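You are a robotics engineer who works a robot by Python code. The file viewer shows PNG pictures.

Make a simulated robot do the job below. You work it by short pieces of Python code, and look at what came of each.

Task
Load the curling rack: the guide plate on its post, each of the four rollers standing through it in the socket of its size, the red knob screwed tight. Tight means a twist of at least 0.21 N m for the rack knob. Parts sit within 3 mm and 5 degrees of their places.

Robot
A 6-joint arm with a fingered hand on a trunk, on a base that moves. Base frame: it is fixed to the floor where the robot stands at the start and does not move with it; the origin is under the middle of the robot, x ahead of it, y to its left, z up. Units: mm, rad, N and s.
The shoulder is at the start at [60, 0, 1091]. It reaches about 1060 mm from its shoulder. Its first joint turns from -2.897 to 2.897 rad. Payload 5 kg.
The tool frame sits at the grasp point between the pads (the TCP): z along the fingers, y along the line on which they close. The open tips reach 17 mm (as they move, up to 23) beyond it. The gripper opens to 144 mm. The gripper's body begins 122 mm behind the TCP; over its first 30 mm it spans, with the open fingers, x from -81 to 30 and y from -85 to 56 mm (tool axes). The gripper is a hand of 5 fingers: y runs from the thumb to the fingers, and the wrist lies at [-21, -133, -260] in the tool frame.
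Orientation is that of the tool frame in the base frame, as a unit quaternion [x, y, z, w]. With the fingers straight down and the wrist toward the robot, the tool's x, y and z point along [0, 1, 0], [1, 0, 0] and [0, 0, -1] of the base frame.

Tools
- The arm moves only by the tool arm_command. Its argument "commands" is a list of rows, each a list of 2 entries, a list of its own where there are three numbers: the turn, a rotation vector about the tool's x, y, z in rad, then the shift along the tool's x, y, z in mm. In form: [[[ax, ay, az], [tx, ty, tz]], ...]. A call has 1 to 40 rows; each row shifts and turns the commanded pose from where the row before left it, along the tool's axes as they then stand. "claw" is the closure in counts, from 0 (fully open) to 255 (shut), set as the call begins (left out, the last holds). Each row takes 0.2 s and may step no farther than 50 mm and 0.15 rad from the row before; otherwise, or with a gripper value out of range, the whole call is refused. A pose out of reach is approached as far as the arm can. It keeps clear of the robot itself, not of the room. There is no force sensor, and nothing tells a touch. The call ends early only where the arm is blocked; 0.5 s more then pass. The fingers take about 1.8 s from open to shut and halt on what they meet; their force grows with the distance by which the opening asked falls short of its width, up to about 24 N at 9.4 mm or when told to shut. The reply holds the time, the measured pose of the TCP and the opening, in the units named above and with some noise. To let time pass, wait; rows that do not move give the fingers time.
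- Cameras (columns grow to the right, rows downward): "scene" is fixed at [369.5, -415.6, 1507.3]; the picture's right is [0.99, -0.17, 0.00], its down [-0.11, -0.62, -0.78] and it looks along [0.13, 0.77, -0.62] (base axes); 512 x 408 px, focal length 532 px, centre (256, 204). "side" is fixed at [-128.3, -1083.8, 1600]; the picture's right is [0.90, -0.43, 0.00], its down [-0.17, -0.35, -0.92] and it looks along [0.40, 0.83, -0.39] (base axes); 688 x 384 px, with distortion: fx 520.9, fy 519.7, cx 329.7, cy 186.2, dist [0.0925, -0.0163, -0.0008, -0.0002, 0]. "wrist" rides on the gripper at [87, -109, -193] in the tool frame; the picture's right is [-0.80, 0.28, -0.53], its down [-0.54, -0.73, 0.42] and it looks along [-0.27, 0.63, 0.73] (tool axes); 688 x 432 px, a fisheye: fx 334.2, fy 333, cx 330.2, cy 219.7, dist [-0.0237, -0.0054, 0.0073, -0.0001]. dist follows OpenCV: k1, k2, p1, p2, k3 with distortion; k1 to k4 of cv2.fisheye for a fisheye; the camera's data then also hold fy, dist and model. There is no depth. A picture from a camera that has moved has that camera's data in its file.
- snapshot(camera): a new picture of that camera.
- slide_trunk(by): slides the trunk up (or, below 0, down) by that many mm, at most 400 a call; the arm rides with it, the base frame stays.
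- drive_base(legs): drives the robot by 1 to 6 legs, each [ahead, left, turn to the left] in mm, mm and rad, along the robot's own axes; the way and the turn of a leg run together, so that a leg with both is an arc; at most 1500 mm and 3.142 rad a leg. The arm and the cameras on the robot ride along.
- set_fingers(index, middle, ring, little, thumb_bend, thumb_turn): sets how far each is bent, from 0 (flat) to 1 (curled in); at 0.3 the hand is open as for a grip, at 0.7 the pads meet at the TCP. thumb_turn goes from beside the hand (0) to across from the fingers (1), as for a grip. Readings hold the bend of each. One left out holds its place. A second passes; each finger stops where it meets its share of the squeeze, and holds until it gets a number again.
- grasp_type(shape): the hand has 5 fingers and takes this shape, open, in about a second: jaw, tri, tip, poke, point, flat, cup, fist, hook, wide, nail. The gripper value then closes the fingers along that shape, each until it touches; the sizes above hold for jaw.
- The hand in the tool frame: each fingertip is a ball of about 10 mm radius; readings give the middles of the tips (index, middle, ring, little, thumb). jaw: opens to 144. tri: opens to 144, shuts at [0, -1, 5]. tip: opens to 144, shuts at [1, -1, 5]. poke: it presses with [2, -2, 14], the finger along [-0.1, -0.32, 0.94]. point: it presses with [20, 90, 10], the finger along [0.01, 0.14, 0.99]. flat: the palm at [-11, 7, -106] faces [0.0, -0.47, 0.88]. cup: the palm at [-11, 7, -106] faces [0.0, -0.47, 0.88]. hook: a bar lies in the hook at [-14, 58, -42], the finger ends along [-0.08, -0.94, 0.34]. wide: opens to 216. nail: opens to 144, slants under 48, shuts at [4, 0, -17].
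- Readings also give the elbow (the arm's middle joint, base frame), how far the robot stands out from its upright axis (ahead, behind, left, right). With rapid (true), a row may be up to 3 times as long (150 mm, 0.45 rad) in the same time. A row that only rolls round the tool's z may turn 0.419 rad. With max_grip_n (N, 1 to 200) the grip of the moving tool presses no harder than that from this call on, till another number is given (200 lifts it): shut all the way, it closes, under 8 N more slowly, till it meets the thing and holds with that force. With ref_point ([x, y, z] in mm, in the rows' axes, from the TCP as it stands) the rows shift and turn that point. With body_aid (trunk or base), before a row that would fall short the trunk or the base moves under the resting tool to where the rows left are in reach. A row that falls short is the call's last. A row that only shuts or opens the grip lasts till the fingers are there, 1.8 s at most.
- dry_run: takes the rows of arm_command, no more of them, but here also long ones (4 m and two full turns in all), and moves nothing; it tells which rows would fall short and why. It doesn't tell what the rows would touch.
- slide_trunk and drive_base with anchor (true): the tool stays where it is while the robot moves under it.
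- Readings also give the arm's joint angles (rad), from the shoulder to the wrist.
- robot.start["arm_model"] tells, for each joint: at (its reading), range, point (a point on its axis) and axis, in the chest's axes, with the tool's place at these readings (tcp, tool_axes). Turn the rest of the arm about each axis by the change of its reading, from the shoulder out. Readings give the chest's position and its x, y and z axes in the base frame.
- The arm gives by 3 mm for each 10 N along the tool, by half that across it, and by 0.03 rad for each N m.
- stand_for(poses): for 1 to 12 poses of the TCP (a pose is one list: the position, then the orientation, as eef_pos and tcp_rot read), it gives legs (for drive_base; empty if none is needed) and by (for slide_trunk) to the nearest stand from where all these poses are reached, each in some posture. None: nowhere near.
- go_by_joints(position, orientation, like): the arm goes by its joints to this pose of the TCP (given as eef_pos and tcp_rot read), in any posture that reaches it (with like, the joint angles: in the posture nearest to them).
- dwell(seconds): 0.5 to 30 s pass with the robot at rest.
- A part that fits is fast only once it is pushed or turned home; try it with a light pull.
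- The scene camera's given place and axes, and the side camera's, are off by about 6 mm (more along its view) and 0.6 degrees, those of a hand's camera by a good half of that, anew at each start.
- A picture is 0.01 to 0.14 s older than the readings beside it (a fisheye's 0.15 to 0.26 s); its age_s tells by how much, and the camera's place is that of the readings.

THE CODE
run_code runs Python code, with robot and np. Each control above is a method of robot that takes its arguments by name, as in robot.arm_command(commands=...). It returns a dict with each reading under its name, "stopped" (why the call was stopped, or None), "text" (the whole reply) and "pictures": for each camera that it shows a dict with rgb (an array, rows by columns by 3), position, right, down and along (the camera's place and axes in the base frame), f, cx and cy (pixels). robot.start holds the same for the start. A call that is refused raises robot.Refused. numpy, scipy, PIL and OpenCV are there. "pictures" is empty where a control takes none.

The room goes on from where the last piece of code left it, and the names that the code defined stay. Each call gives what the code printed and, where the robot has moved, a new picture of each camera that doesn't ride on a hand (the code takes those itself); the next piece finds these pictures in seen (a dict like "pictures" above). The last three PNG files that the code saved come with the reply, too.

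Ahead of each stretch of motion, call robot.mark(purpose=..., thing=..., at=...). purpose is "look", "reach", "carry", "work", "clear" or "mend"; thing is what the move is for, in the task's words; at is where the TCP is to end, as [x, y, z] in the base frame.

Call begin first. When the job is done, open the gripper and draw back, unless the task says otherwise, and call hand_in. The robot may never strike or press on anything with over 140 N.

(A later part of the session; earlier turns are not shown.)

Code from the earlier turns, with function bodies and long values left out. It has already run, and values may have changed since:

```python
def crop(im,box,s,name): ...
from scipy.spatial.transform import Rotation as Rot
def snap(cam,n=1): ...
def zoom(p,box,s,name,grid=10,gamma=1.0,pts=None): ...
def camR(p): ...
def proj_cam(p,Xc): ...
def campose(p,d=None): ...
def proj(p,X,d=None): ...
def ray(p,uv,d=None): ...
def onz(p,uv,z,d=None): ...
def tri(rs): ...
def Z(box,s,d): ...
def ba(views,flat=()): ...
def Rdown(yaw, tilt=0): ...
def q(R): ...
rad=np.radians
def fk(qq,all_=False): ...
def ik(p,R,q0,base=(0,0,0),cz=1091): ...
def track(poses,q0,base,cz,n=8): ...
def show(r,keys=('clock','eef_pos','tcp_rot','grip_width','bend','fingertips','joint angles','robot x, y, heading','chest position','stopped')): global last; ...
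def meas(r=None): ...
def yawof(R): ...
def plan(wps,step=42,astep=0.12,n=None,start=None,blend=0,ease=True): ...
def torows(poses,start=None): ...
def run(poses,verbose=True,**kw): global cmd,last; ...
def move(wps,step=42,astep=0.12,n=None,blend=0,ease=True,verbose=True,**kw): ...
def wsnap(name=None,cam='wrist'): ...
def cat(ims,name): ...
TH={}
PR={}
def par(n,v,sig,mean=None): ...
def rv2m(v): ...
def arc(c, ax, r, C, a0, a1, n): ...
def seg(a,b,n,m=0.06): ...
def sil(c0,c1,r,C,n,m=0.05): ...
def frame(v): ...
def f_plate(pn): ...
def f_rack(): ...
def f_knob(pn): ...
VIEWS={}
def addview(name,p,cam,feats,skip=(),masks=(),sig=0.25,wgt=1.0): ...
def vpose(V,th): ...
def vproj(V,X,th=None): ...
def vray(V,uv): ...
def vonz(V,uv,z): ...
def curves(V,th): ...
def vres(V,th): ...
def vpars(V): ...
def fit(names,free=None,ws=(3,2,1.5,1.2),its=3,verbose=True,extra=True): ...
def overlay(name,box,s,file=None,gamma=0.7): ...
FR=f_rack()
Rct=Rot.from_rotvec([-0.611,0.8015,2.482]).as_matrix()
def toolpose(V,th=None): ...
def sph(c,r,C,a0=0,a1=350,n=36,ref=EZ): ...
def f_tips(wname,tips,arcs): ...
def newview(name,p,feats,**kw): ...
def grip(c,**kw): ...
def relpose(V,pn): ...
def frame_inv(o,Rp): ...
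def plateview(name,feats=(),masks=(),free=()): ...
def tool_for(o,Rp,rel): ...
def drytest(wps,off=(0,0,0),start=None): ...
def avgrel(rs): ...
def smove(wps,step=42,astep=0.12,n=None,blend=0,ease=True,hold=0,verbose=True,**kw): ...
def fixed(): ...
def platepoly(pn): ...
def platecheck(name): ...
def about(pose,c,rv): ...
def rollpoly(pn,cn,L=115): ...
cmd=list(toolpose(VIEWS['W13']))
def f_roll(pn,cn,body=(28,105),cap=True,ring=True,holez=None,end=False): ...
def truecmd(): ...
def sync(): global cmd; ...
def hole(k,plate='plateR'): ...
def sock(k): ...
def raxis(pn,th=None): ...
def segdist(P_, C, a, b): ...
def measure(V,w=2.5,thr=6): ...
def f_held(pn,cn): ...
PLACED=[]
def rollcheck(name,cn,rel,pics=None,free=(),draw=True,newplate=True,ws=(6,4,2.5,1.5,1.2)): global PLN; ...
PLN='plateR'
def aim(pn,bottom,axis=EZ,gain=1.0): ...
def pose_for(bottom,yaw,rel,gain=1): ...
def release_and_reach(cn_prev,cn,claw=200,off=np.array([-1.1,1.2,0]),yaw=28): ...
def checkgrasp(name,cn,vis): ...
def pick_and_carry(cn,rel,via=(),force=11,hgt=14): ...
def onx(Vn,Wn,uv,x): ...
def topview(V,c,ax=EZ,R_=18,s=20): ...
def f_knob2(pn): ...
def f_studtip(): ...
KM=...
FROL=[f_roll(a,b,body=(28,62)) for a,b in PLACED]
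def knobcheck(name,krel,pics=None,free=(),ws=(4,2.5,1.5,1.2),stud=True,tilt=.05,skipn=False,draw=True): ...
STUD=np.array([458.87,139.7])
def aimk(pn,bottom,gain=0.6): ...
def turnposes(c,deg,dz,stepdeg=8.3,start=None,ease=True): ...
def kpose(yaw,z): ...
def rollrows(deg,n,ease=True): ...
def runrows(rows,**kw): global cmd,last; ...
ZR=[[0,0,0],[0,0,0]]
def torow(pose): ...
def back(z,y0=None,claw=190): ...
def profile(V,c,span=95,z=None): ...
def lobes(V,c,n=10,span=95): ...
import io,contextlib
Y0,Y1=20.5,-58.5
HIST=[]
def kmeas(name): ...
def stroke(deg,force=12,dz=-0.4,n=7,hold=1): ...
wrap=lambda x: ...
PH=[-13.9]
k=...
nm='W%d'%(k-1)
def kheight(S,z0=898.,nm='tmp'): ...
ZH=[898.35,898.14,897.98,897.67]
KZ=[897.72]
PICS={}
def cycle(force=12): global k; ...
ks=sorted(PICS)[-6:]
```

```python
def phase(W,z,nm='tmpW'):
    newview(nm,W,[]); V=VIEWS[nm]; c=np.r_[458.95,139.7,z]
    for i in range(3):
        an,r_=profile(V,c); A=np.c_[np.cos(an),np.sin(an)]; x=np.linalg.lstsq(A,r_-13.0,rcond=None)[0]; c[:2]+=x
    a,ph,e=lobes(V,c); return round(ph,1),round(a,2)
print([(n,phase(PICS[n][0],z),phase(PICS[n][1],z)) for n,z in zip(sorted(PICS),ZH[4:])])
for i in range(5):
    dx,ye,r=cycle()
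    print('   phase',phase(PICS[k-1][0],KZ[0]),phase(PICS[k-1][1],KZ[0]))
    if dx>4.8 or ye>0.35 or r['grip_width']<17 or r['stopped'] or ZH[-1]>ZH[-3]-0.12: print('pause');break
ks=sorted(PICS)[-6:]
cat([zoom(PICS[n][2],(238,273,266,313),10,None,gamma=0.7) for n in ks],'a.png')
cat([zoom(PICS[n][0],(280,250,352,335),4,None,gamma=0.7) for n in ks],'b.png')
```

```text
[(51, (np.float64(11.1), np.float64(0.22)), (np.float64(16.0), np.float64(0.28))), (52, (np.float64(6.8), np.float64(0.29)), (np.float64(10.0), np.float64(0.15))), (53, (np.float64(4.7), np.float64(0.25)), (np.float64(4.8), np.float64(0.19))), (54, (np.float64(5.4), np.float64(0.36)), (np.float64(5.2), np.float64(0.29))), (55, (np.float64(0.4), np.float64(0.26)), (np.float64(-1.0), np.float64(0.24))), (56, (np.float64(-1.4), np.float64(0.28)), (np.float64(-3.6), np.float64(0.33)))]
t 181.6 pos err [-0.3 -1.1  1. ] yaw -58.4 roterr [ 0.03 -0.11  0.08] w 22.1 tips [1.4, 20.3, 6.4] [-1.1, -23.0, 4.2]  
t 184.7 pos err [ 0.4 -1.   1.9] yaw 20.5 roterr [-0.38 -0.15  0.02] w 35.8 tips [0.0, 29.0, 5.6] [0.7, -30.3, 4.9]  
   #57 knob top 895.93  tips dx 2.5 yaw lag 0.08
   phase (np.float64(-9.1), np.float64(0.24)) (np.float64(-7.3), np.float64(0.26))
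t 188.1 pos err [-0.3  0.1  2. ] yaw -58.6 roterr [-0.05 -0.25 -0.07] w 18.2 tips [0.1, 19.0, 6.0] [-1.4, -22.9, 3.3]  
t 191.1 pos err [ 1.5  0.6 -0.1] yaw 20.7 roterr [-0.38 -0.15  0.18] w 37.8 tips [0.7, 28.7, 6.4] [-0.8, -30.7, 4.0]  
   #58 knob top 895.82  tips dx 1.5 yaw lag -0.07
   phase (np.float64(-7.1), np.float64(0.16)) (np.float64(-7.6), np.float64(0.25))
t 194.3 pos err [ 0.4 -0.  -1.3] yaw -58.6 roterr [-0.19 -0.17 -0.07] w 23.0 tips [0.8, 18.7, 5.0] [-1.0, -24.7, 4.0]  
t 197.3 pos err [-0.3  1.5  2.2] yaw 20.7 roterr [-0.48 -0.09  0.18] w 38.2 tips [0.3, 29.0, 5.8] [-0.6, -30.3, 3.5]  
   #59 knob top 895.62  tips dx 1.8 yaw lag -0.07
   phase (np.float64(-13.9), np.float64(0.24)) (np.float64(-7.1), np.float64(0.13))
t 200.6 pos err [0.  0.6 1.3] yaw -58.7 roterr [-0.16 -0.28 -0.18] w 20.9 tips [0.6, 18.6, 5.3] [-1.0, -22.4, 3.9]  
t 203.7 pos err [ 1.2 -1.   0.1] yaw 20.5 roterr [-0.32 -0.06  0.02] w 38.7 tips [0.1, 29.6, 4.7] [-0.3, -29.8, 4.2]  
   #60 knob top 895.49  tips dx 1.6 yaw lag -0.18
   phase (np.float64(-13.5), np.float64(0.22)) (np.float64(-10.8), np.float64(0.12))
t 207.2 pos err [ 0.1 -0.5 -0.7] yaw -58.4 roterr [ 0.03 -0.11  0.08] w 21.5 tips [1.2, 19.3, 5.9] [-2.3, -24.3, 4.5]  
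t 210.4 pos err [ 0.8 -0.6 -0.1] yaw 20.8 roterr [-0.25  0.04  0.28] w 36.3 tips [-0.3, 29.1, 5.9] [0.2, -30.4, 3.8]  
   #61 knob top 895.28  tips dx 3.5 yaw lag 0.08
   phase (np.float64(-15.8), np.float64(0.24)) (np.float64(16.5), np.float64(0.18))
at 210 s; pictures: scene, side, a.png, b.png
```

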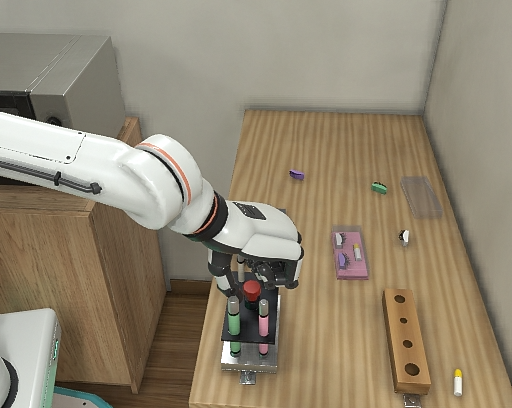

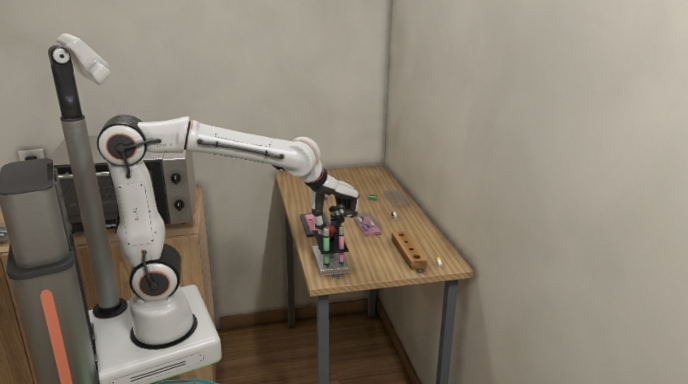

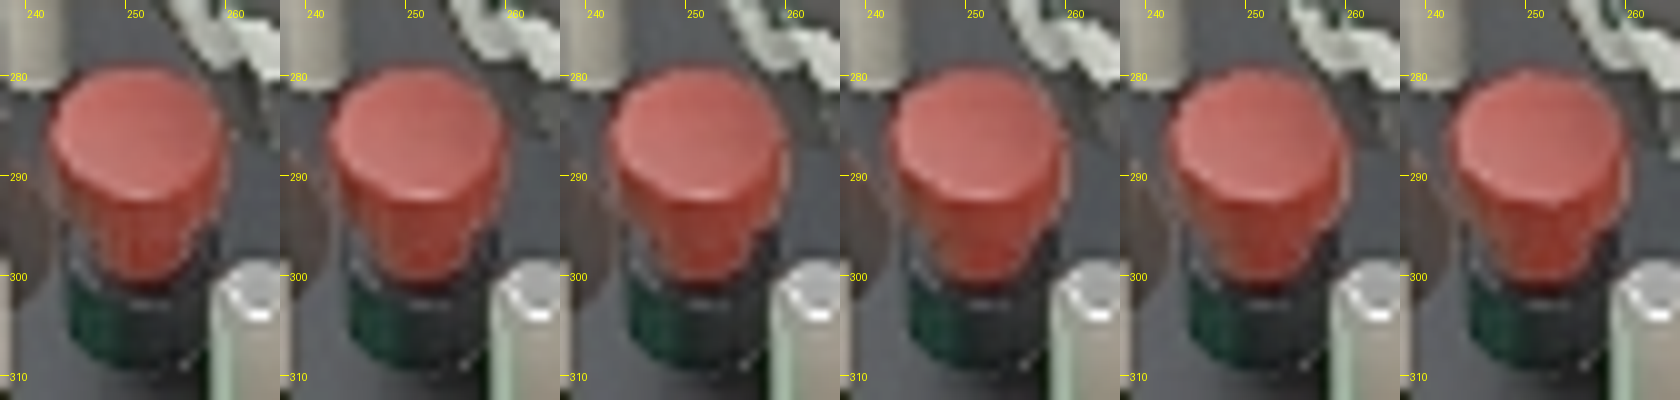

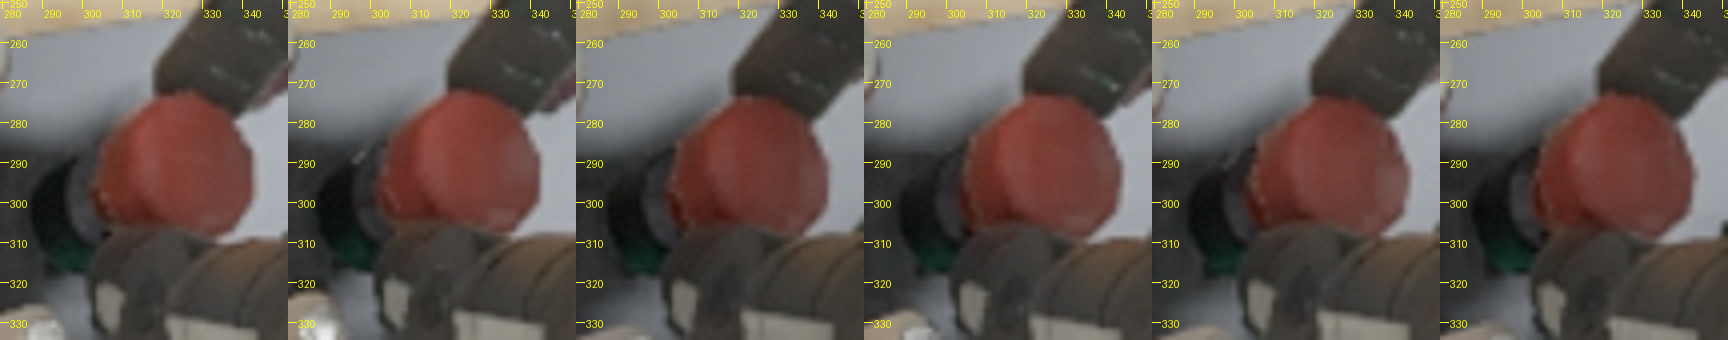

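```python
PHS=[-17.5]
for i in range(6):
    dx,ye,r=cycle()
    a,b=phase(PICS[k-1][0],KZ[0]),phase(PICS[k-1][1],KZ[0]); ph=a[0]+wrap(b[0]-a[0])/2; st=wrap(ph-PHS[-1]);PHS.append(ph)
    print('   phase',a,b,'step %.1f'%st)
    if dx>4.8 or ye>0.35 or r['grip_width']<17 or r['stopped'] or ZH[-1]>ZH[-3]-0.15 or abs(st+3)>6: print('pause');break
ks=sorted(PICS)[-6:]
cat([zoom(PICS[n][2],(238,273,266,313),10,None,gamma=0.7) for n in ks],'a.png')
cat([zoom(PICS[n][0],(280,250,352,335),4,None,gamma=0.7) for n in ks],'b.png')
```

```text
t 213.8 pos err [-0.1  0.8 -0. ] yaw -58.4 roterr [ 0.14 -0.08  0.08] w 21.2 tips [0.7, 19.3, 6.3] [0.1, -22.8, 3.9]  
t 216.9 pos err [-0.3 -0.4  0.8] yaw 20.4 roterr [-0.25  0.04 -0.14] w 35.9 tips [0.0, 28.3, 6.2] [-0.8, -30.5, 3.8]  
   #62 knob top 895.00  tips dx 0.6 yaw lag 0.08
   phase (np.float64(16.7), np.float64(0.27)) (np.float64(16.2), np.float64(0.25)) step -2.0
t 220.1 pos err [ 1.1 -1.1  0.5] yaw -58.8 roterr [-0.05 -0.25 -0.29] w 21.2 tips [1.1, 19.5, 6.5] [-1.2, -22.8, 4.3]  
t 223.1 pos err [1.  0.4 2.3] yaw 20.8 roterr [-0.45 -0.25  0.28] w 35.4 tips [-0.3, 29.0, 6.0] [0.5, -30.2, 4.1]  
   #63 knob top 894.75  tips dx 2.3 yaw lag -0.29
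   phase (np.float64(12.5), np.float64(0.32)) (np.float64(15.4), np.float64(0.29)) step -2.5
t 226.2 pos err [-0.4 -0.7  0.7] yaw -58.7 roterr [ 0.12 -0.44 -0.18] w 22.4 tips [0.3, 18.6, 5.1] [-0.7, -23.7, 3.8]  
t 229.3 pos err [1.9 0.8 1.2] yaw 20.5 roterr [-0.13 -0.19  0.02] w 36.4 tips [-0.3, 28.7, 6.0] [-0.5, -30.5, 4.3]  
   #64 knob top 894.63  tips dx 1.0 yaw lag -0.18
   phase (np.float64(7.9), np.float64(0.18)) (np.float64(12.4), np.float64(0.33)) step -3.8
t 232.4 pos err [-0.3  0.3  0.9] yaw -58.4 roterr [-0.03 -0.72  0.08] w 22.3 tips [1.6, 18.3, 6.7] [-1.9, -23.8, 3.9]  
t 235.5 pos err [ 0.8 -0.6  1. ] yaw 20.5 roterr [ 0.09 -0.07  0.02] w 36.8 tips [-0.1, 29.9, 5.7] [-0.2, -29.2, 4.4]  
   #65 knob top 894.54  tips dx 3.5 yaw lag 0.07
   phase (np.float64(7.2), np.float64(0.28)) (np.float64(5.4), np.float64(0.16)) step -3.9
t 238.8 pos err [0.6 0.5 0.7] yaw -58.2 roterr [-0.08 -0.14  0.3 ] w 18.8 tips [1.1, 19.1, 6.3] [-4.0, -23.6, 4.0]  
t 241.9 pos err [-0.4  0.6  0.1] yaw 20.6 roterr [-0.22 -0.12  0.12] w 36.7 tips [0.2, 29.3, 5.7] [0.4, -30.1, 4.2]  
   #66 knob top 894.43  tips dx 5.1 yaw lag 0.30
   phase (np.float64(-16.3), np.float64(0.18)) (np.float64(-11.2), np.float64(0.13)) step 16.0
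pause
at 242 s; pictures: scene, side, a.png, b.png
```

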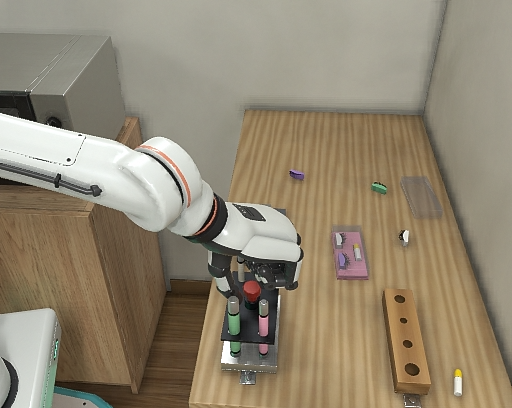

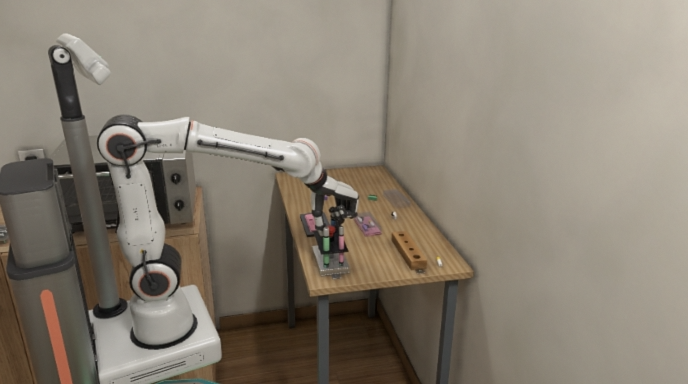

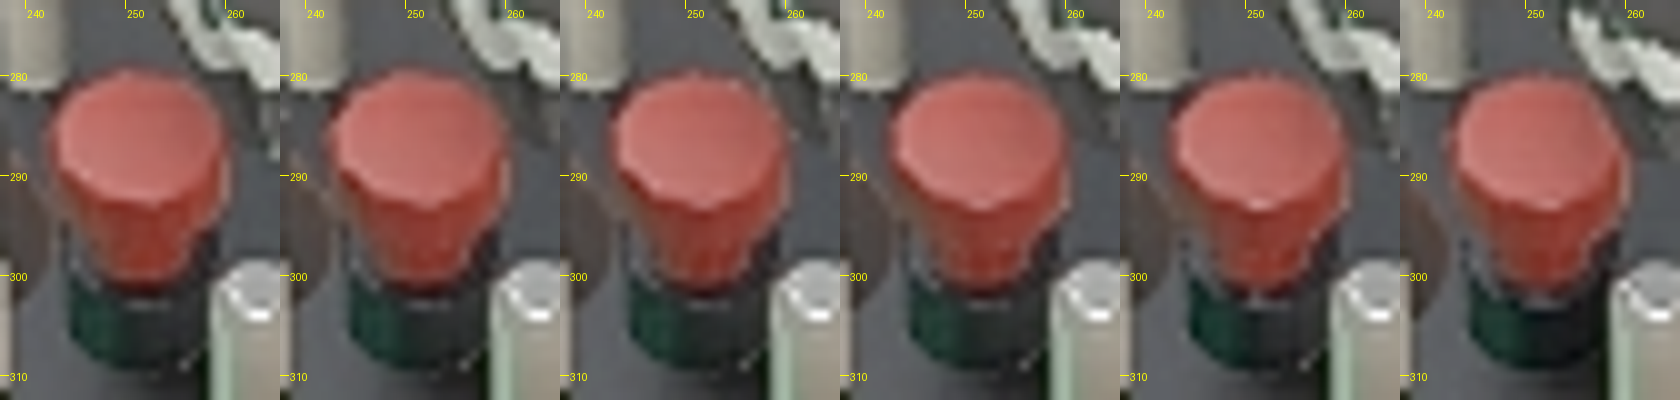

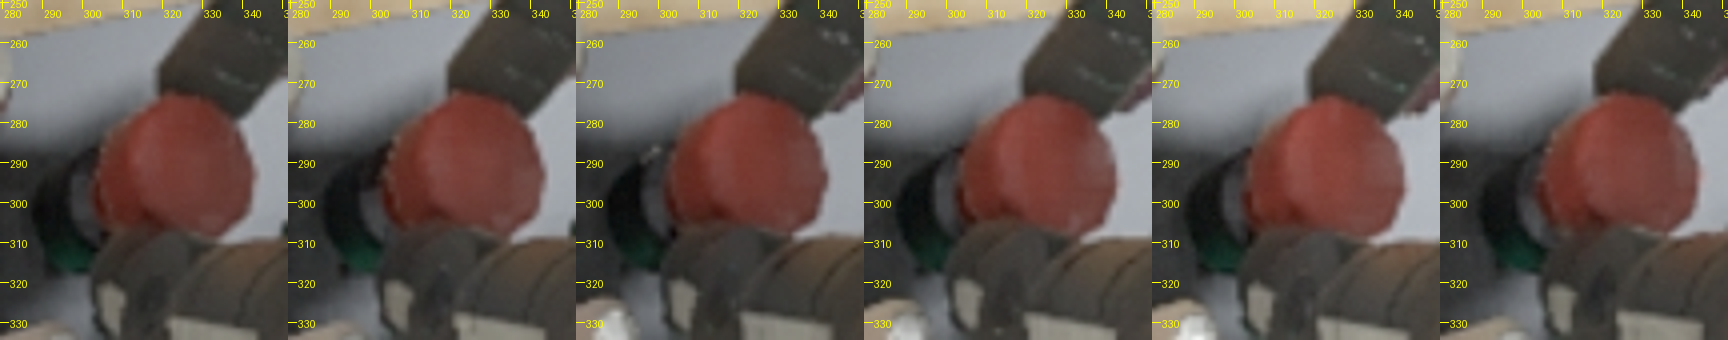

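```python
def tcheck(name):
    W=wsnap(); FP=f_plate(PLN)
    newview(name,W,[FP,FR]+FROL,masks=KM+[[(295,265),(345,265),(345,315),(295,315)]],skip=['bore','stud','post','rs','re1','ph','hub'])
    VIEWS[name]['occ3']=dict(plate=PLN,rollers=PLACED,hubh=14)
    R=camR(W)@Rct.T
    print('   yaw lag: reading %.2f, camera data %.2f'%(yawof(meas()[1])-yawof(cmd[1]),yawof(R)-yawof(cmd[1])),'phase',phase(W,894.4),'tips dx %.1f'%(last['fingertips'][0][0]-last['fingertips'][4][0]))
    return W
for n in sorted(PICS)[-8:]: print(n,'%.2f'%(yawof(camR(PICS[n][0])@Rct.T)-Y1),end='; ')
print()
r=runrows([ZR,ZR,ZR],claw=255,max_grip_n=200);T0_=tcheck('T0')
r=runrows(rollrows(-24,5)+[ZR]);T1_=tcheck('T1')
cat([zoom(W,(275,240,360,340),8,None,gamma=0.7) for W in(T0_,T1_)],'a.png')
```

```text
59 -0.12; 60 -0.07; 61 0.21; 62 0.06; 63 -0.43; 64 -0.35; 65 0.03; 66 0.30; 
t 243.8 pos err [-0.3  0.5 -0.1] yaw 20.4 roterr [ 0.   -0.   -0.14] w 19.4 tips [1.7, 18.7, 5.4] [0.5, -23.1, 4.8]  
   yaw lag: reading -0.14, camera data -0.12 phase (np.float64(-17.7), np.float64(0.18)) tips dx 1.2
t 245.2 pos err [ 0.1  1.8 -1.3] yaw -3.1 roterr [ 0.   -0.    0.42] w 18.8 tips [1.0, 17.7, 5.1] [-5.0, -22.8, 4.2]  
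   yaw lag: reading 0.42, camera data 0.16 phase (np.float64(14.2), np.float64(0.21)) tips dx 6.0
at 245 s; pictures: scene, side, a.png
```

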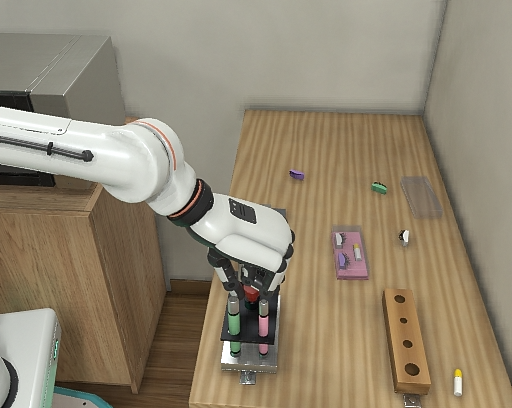

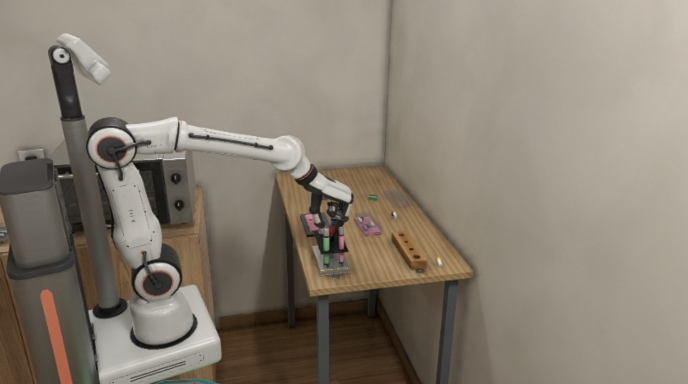

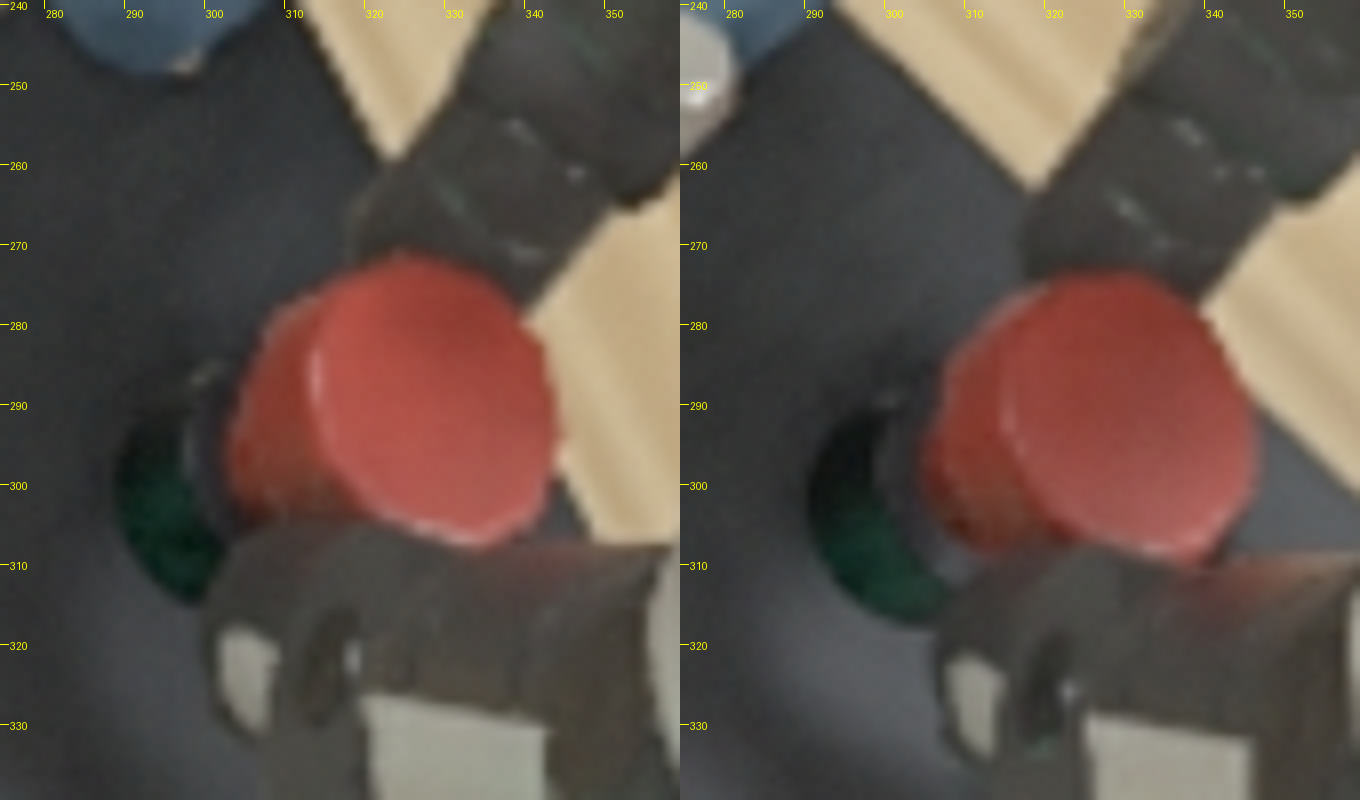

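```python
r=runrows(rollrows(-24,5)+[ZR]);T2_=tcheck('T2')
cat([zoom(W,(275,240,360,340),8,None,gamma=0.7) for W in(T1_,T2_)],'a.png')
print(r['text'])
```

```text
t 246.6 pos err [-0.1 -0.1 -1.6] yaw -27.2 roterr [ 0.24 -0.39  0.27] w 19.7 tips [1.3, 19.0, 6.4] [-4.3, -23.5, 3.2]  
   yaw lag: reading 0.27, camera data 0.28 phase (np.float64(-11.3), np.float64(0.21)) tips dx 5.6
clock: 246.6
eef_pos: [460.6, 137.2, 892.0]
tcp_rot: [0.854, 0.521, 0.004, 0.0]
grip_width: 19.7
shape: tip
bend: [0.65, 1.0, 1.0, 1.0, 0.63, 1.0]
fingertips: [[1.3, 19.0, 6.4], [-12.6, -2.8, -83.6], [-36.1, -6.4, -93.0], [-52.7, -7.5, -100.4], [-4.3, -23.5, 3.2]]
joint angles: [-0.052, -0.246, 0.0, 2.087, -0.686, 0.897, 0.538]
elbow: [-72.8, 154.9, 1223.7]
joints allow a turn about the tool's z of: [2.269, -2.443]
trunk travel left (down, up): [-280.0, 310.0]
robot x, y, heading: [-85.2, 157.6, 0.003]
stands out: [608.0, 319.0, 319.0, 319.0]
chest position: [-85.4, 158.5, 871.6]
chest axes: [[1.0, 0.0044, -0.0007], [-0.0044, 1.0, -0.0005], [0.0007, 0.0005, 1.0]]
at 247 s; pictures: scene, side, a.png
```

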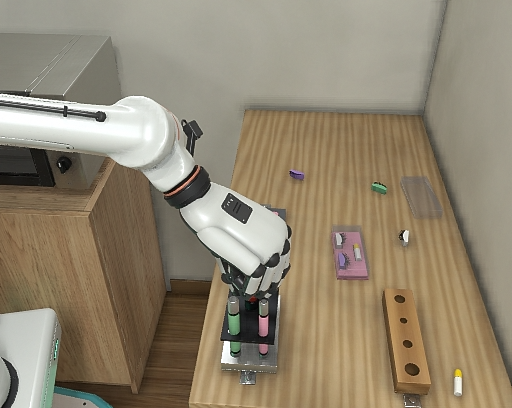

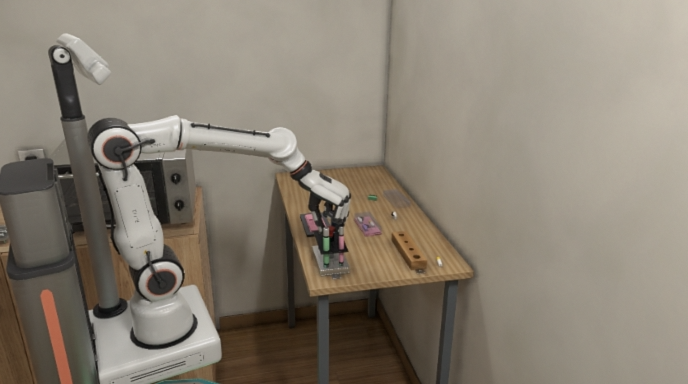

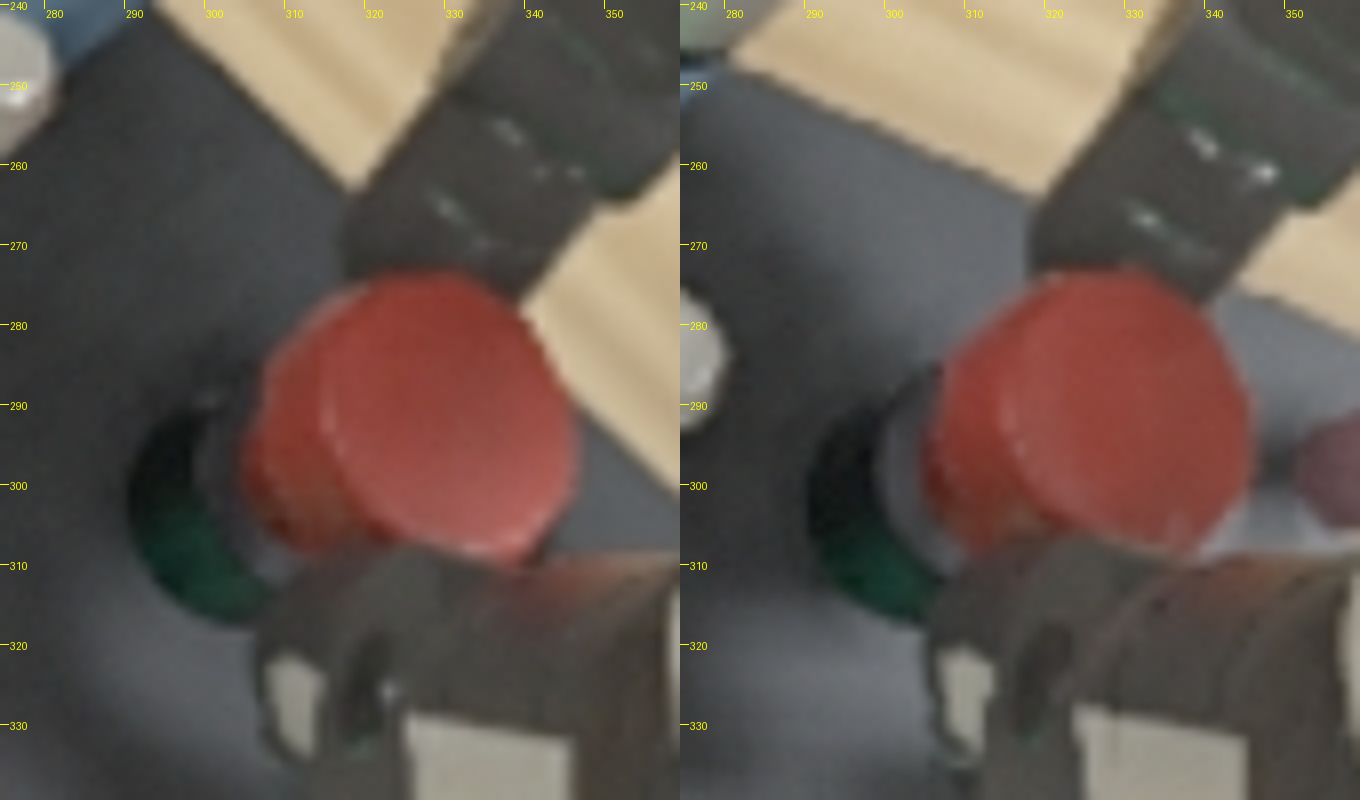

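```python
r=runrows(rollrows(-28,6)+[ZR]);T3_=tcheck('T3')
cat([zoom(W,(275,240,360,340),8,None,gamma=0.7) for W in(T2_,T3_)],'a.png')
```

```text
t 248.4 pos err [ 0.9 -0.2 -1.4] yaw -54.8 roterr [-0.04 -0.25  0.67] w 19.6 tips [1.3, 19.0, 6.4] [-2.7, -22.6, 4.7]  
   yaw lag: reading 0.67, camera data 0.64 phase (np.float64(-4.5), np.float64(0.24)) tips dx 4.0
at 248 s; pictures: scene, side, a.png
```

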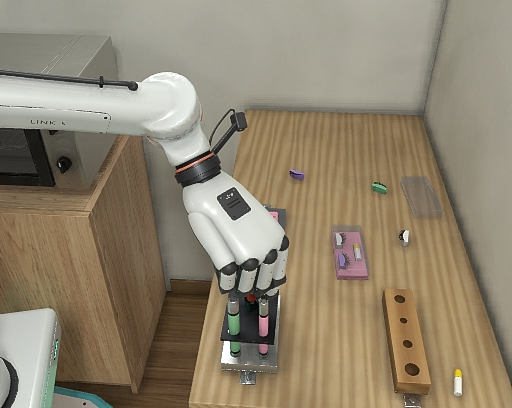

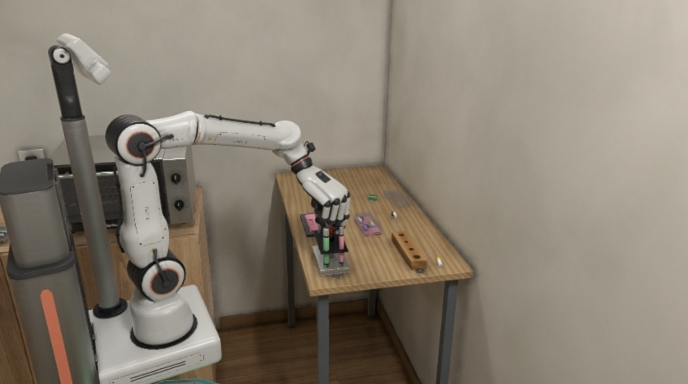

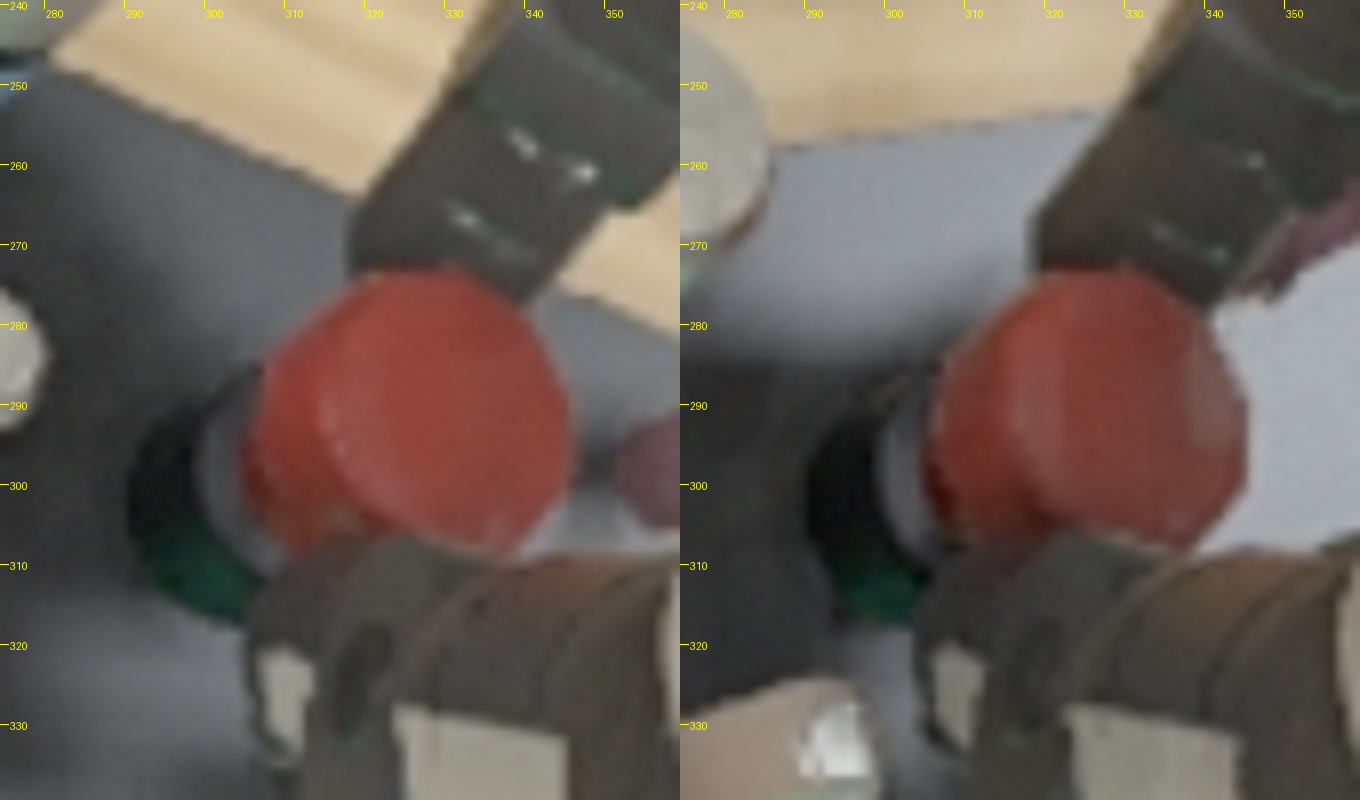

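```python
par('pl_T',TH[PLN],[.3,.3,.3,.02,.005,.005]);PLN='pl_T';FPT=f_plate(PLN)
for a,b in PLACED: PR[a][1][:]=[1,1,1,.008,.008]
IDX=[(312,275),(318,255),(345,215),(365,190),(400,240),(362,285),(345,290)]
names=[];CM={}
def addT(nm,W,yaw):
    newview(nm,W,[FPT,FR]+FROL,masks=KM+[[(295,268),(350,268),(350,315),(295,315)],IDX],skip=['bore','stud','post','rs','re1','ph'])
    VIEWS[nm]['occ3']=dict(plate=PLN,rollers=PLACED,hubh=14);names.append(nm);CM[nm]=yaw
for n in range(58,67): addT('E%d'%n,PICS[n][0],Y1)
for n in (63,65,66): addT('B%d'%n,PICS[n][1],Y0)
for nm,W,y in (('T0',T0_,20.5),('T1',T1_,-3.5),('T2',T2_,-27.5),('T3',T3_,-55.5)): addT(nm,W,y)
fit(names,free=['v_'+n for n in names]+[PLN]+[a for a,b in PLACED],ws=(3,2,1.5,1.2),verbose=[PLN]+[a for a,b in PLACED],extra=False)
for nm in names:
    p,R=toolpose(VIEWS[nm]); print(nm,'yaw lag %.2f'%(yawof(R)-CM[nm]),'stud in tool',(R.T@(np.r_[STUD,894.4]-p))[:2].round(2),'tilt',np.degrees(Rot.from_matrix(R.T@Rdown(rad(CM[nm]))).as_rotvec()).round(2))
overlay('T3',(190,190,400,400),5,'a.png')
```

```text
E58 n 183 med|r| 0.19; E59 n 154 med|r| 0.29; E60 n 181 med|r| 0.20; E61 n 180 med|r| 0.21; E62 n 180 med|r| 0.21; E63 n 42 med|r| 0.36; E64 n 43 med|r| 0.53; E65 n 45 med|r| 0.49; E66 n 176 med|r| 0.22; B63 n 195 med|r| 0.40; B65 n 229 med|r| 0.23; B66 n 224 med|r| 0.26; T0 n 222 med|r| 0.20; T1 n 206 med|r| 0.55; T2 n 110 med|r| 0.31; T3 n 178 med|r| 0.26; 
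pl_T [458.94  140.03  853.722  -0.255  -0.001  -0.003] +- [0.072 0.063 0.15  0.001 0.002 0.002]
rp_blue [492.789 184.964 922.136   0.006   0.006] +- [0.096 0.099 0.167 0.002 0.001]
rp_cream [450.544 195.036 921.524   0.007   0.004] +- [0.084 0.091 0.163 0.002 0.001]
rp_green [424.815  95.183 922.37    0.001  -0.003] +- [0.284 0.302 0.469 0.005 0.005]
rp_pink [467.727  83.943 921.887   0.     -0.   ] +- [0.979 0.864 0.774 0.008 0.008]
E58 yaw lag -0.09 stud in tool [-0.17 -1.58] tilt [ 0.15 -0.19 -0.09]
E59 yaw lag -0.14 stud in tool [0.73 0.33] tilt [ 0.15  0.   -0.14]
E60 yaw lag -0.08 stud in tool [-0.87 -1.27] tilt [ 0.14 -0.19 -0.08]
E61 yaw lag 0.17 stud in tool [ 0.18 -1.72] tilt [-0.11 -0.07  0.17]
E62 yaw lag 0.02 stud in tool [-0.15 -1.23] tilt [-0.13 -0.04  0.02]
E63 yaw lag -0.41 stud in tool [ 1.12 -1.81] tilt [ 0.32 -0.15 -0.41]
E64 yaw lag -0.36 stud in tool [ 0.86 -1.93] tilt [ 0.12 -0.37 -0.36]
E65 yaw lag 0.02 stud in tool [ 0.51 -1.82] tilt [ 0.43 -0.41  0.02]
E66 yaw lag 0.31 stud in tool [ 0.08 -1.19] tilt [ 0.07 -0.02  0.31]
B63 yaw lag -0.14 stud in tool [ 1.66 -1.45] tilt [ 0.09  0.28 -0.14]
B65 yaw lag -0.12 stud in tool [ 1.4 -0.8] tilt [-0.08  0.06 -0.12]
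B66 yaw lag -0.23 stud in tool [ 1.54 -0.47] tilt [-0.06  0.15 -0.23]
T0 yaw lag 0.08 stud in tool [ 0.8  -0.88] tilt [-0.03 -0.01  0.08]
T1 yaw lag 0.57 stud in tool [-0.73 -1.34] tilt [-0.04  0.14  0.57]
T2 yaw lag 0.33 stud in tool [-0.22 -1.22] tilt [ 0.17 -0.25  0.33]
T3 yaw lag 0.66 stud in tool [ 0.03 -1.37] tilt [ 0.03 -0.15  0.66]
at 248 s; pictures: a.png
```

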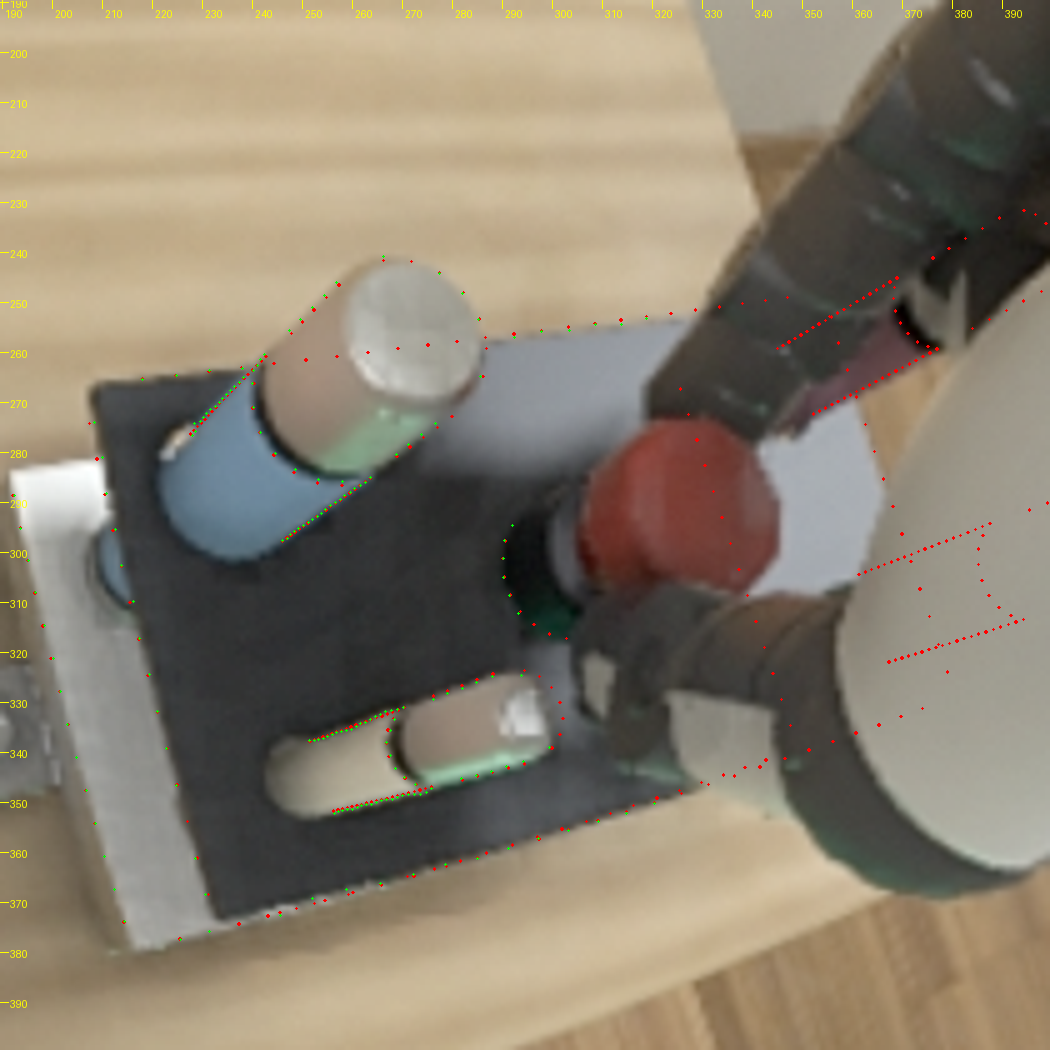

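```python
back(893.7); U0=tcheck('U0')
S=dict(robot.snapshot(camera='scene')['pictures']['scene']);print('knob top',kheight(S,894.3)[0])
r=runrows([ZR,ZR]+rollrows(-42,7)+[ZR],claw=255,max_grip_n=200);U1=tcheck('U1')
cat([zoom(W,(275,240,360,340),8,None,gamma=0.7) for W in(U0,U1)],'a.png')
```

```text
t 251.5 pos err [-0.6  0.1 -0.3] yaw 20.8 roterr [-0.04 -0.25  0.28] w 38.6 tips [0.0, 28.5, 6.1] [-0.7, -30.2, 4.0]  
   yaw lag: reading 0.28, camera data 0.27 phase (np.float64(-0.9), np.float64(0.27)) tips dx 0.7
knob top 894.4979076964471
t 254.8 pos err [ 0.4  2.5 -0.8] yaw -20.5 roterr [-0.03 -0.16  1.04] w 19.3 tips [3.1, 16.8, 5.3] [-8.9, -21.8, 3.4]  
   yaw lag: reading 1.04, camera data 1.00 phase (np.float64(-10.0), np.float64(0.18)) tips dx 12.0
at 255 s; pictures: scene, side, a.png
```

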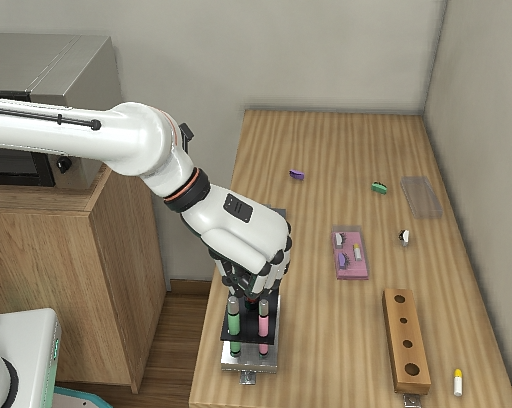

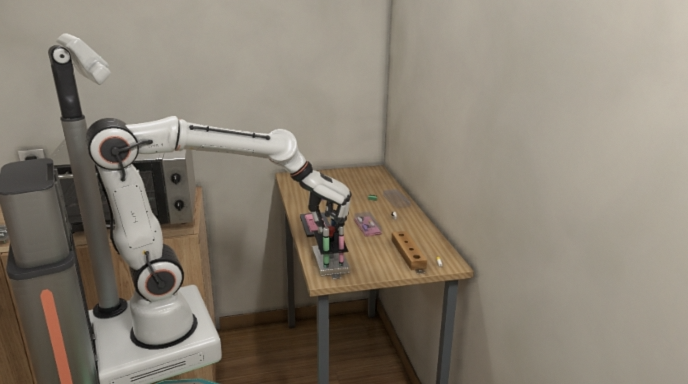

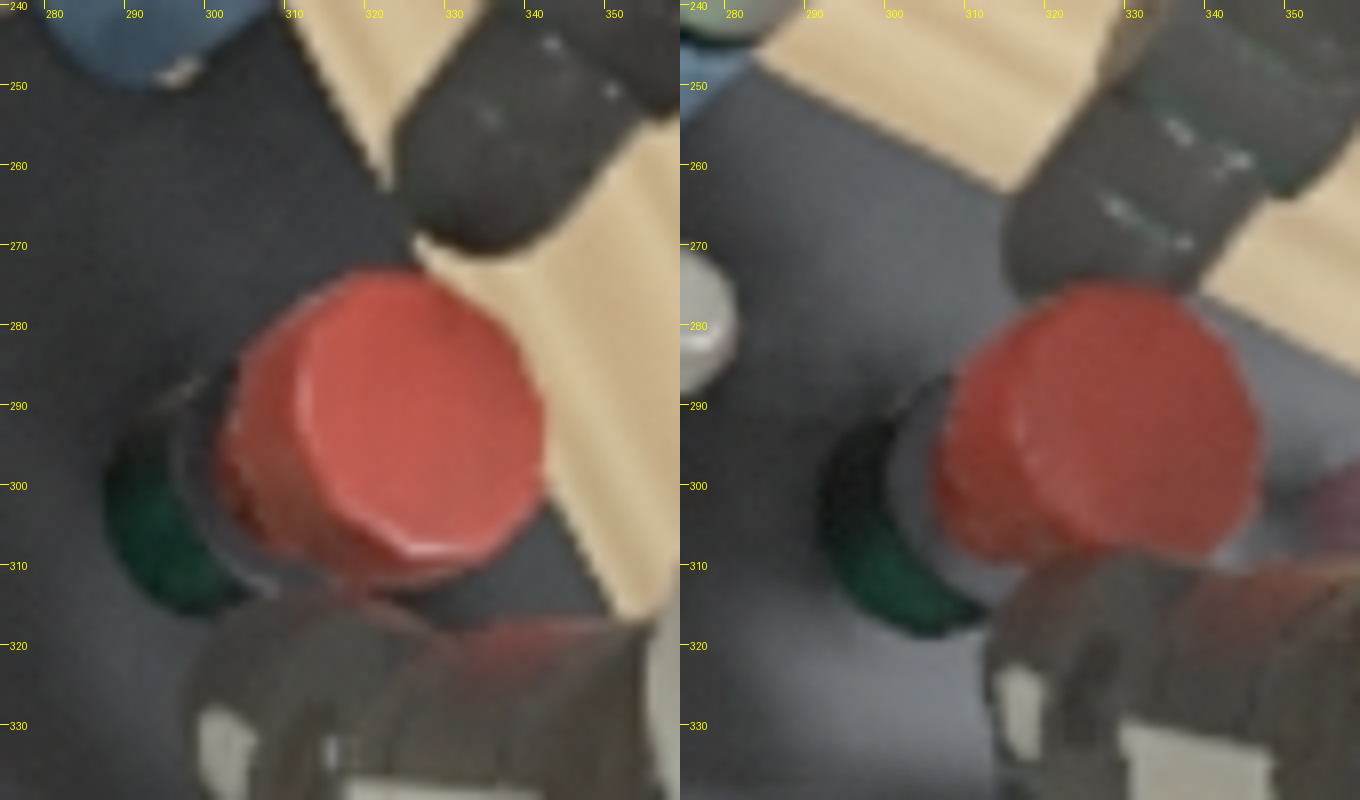

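```python
sync();p0=cmd[0].copy();R0=cmd[1].copy()
pe=np.array([480,175,1060.])
up=[(p0,R0)]*2+[(p0+[0,0,8],R0),(p0+[0,0,30],R0),(p0+[0,0,60],R0)]
rest=plan([(pe,R0)],step=40,start=up[-1]);rest+=[rest[-1]]
print(robot.dry_run(commands=torows(up+rest))['text'].split('\n')[0])
robot.mark(purpose='clear',thing='red knob',at=pe.tolist())
r=run(up,claw=188)
Wu=wsnap()
r=run(rest,claw=0);show(r,('grip_width',))
WF=wsnap('b.png');SF,DF=fixed()
print('knob top',kheight(SF,894.3)[0],'phase',phase(Wu,894.4))
cat([zoom(SF,(205,230,305,390),6,None,gamma=0.7),zoom(DF,(300,195,365,285),10,None,gamma=0.7)],'a.png')
```

```text
every row is in reach
t 257.1 rows 5 pos [460.5 137.5 954.4] err [-0.3 -0.4  0.2] yaw -21.44 roterr(deg) [-0.12 -0.22 -0.02] w 40.4 stopped None
t 258.5 rows 6 pos [ 480.3  173.9 1058.4] err [ 0.3 -1.1 -1.6] yaw -21.44 roterr(deg) [-0.19 -0.13 -0.02] w 134.6 stopped None
grip_width 134.6
knob top 894.4652946319945 phase (np.float64(-10.4), np.float64(0.15))
at 261 s; pictures: scene, side, b.png, a.png
```

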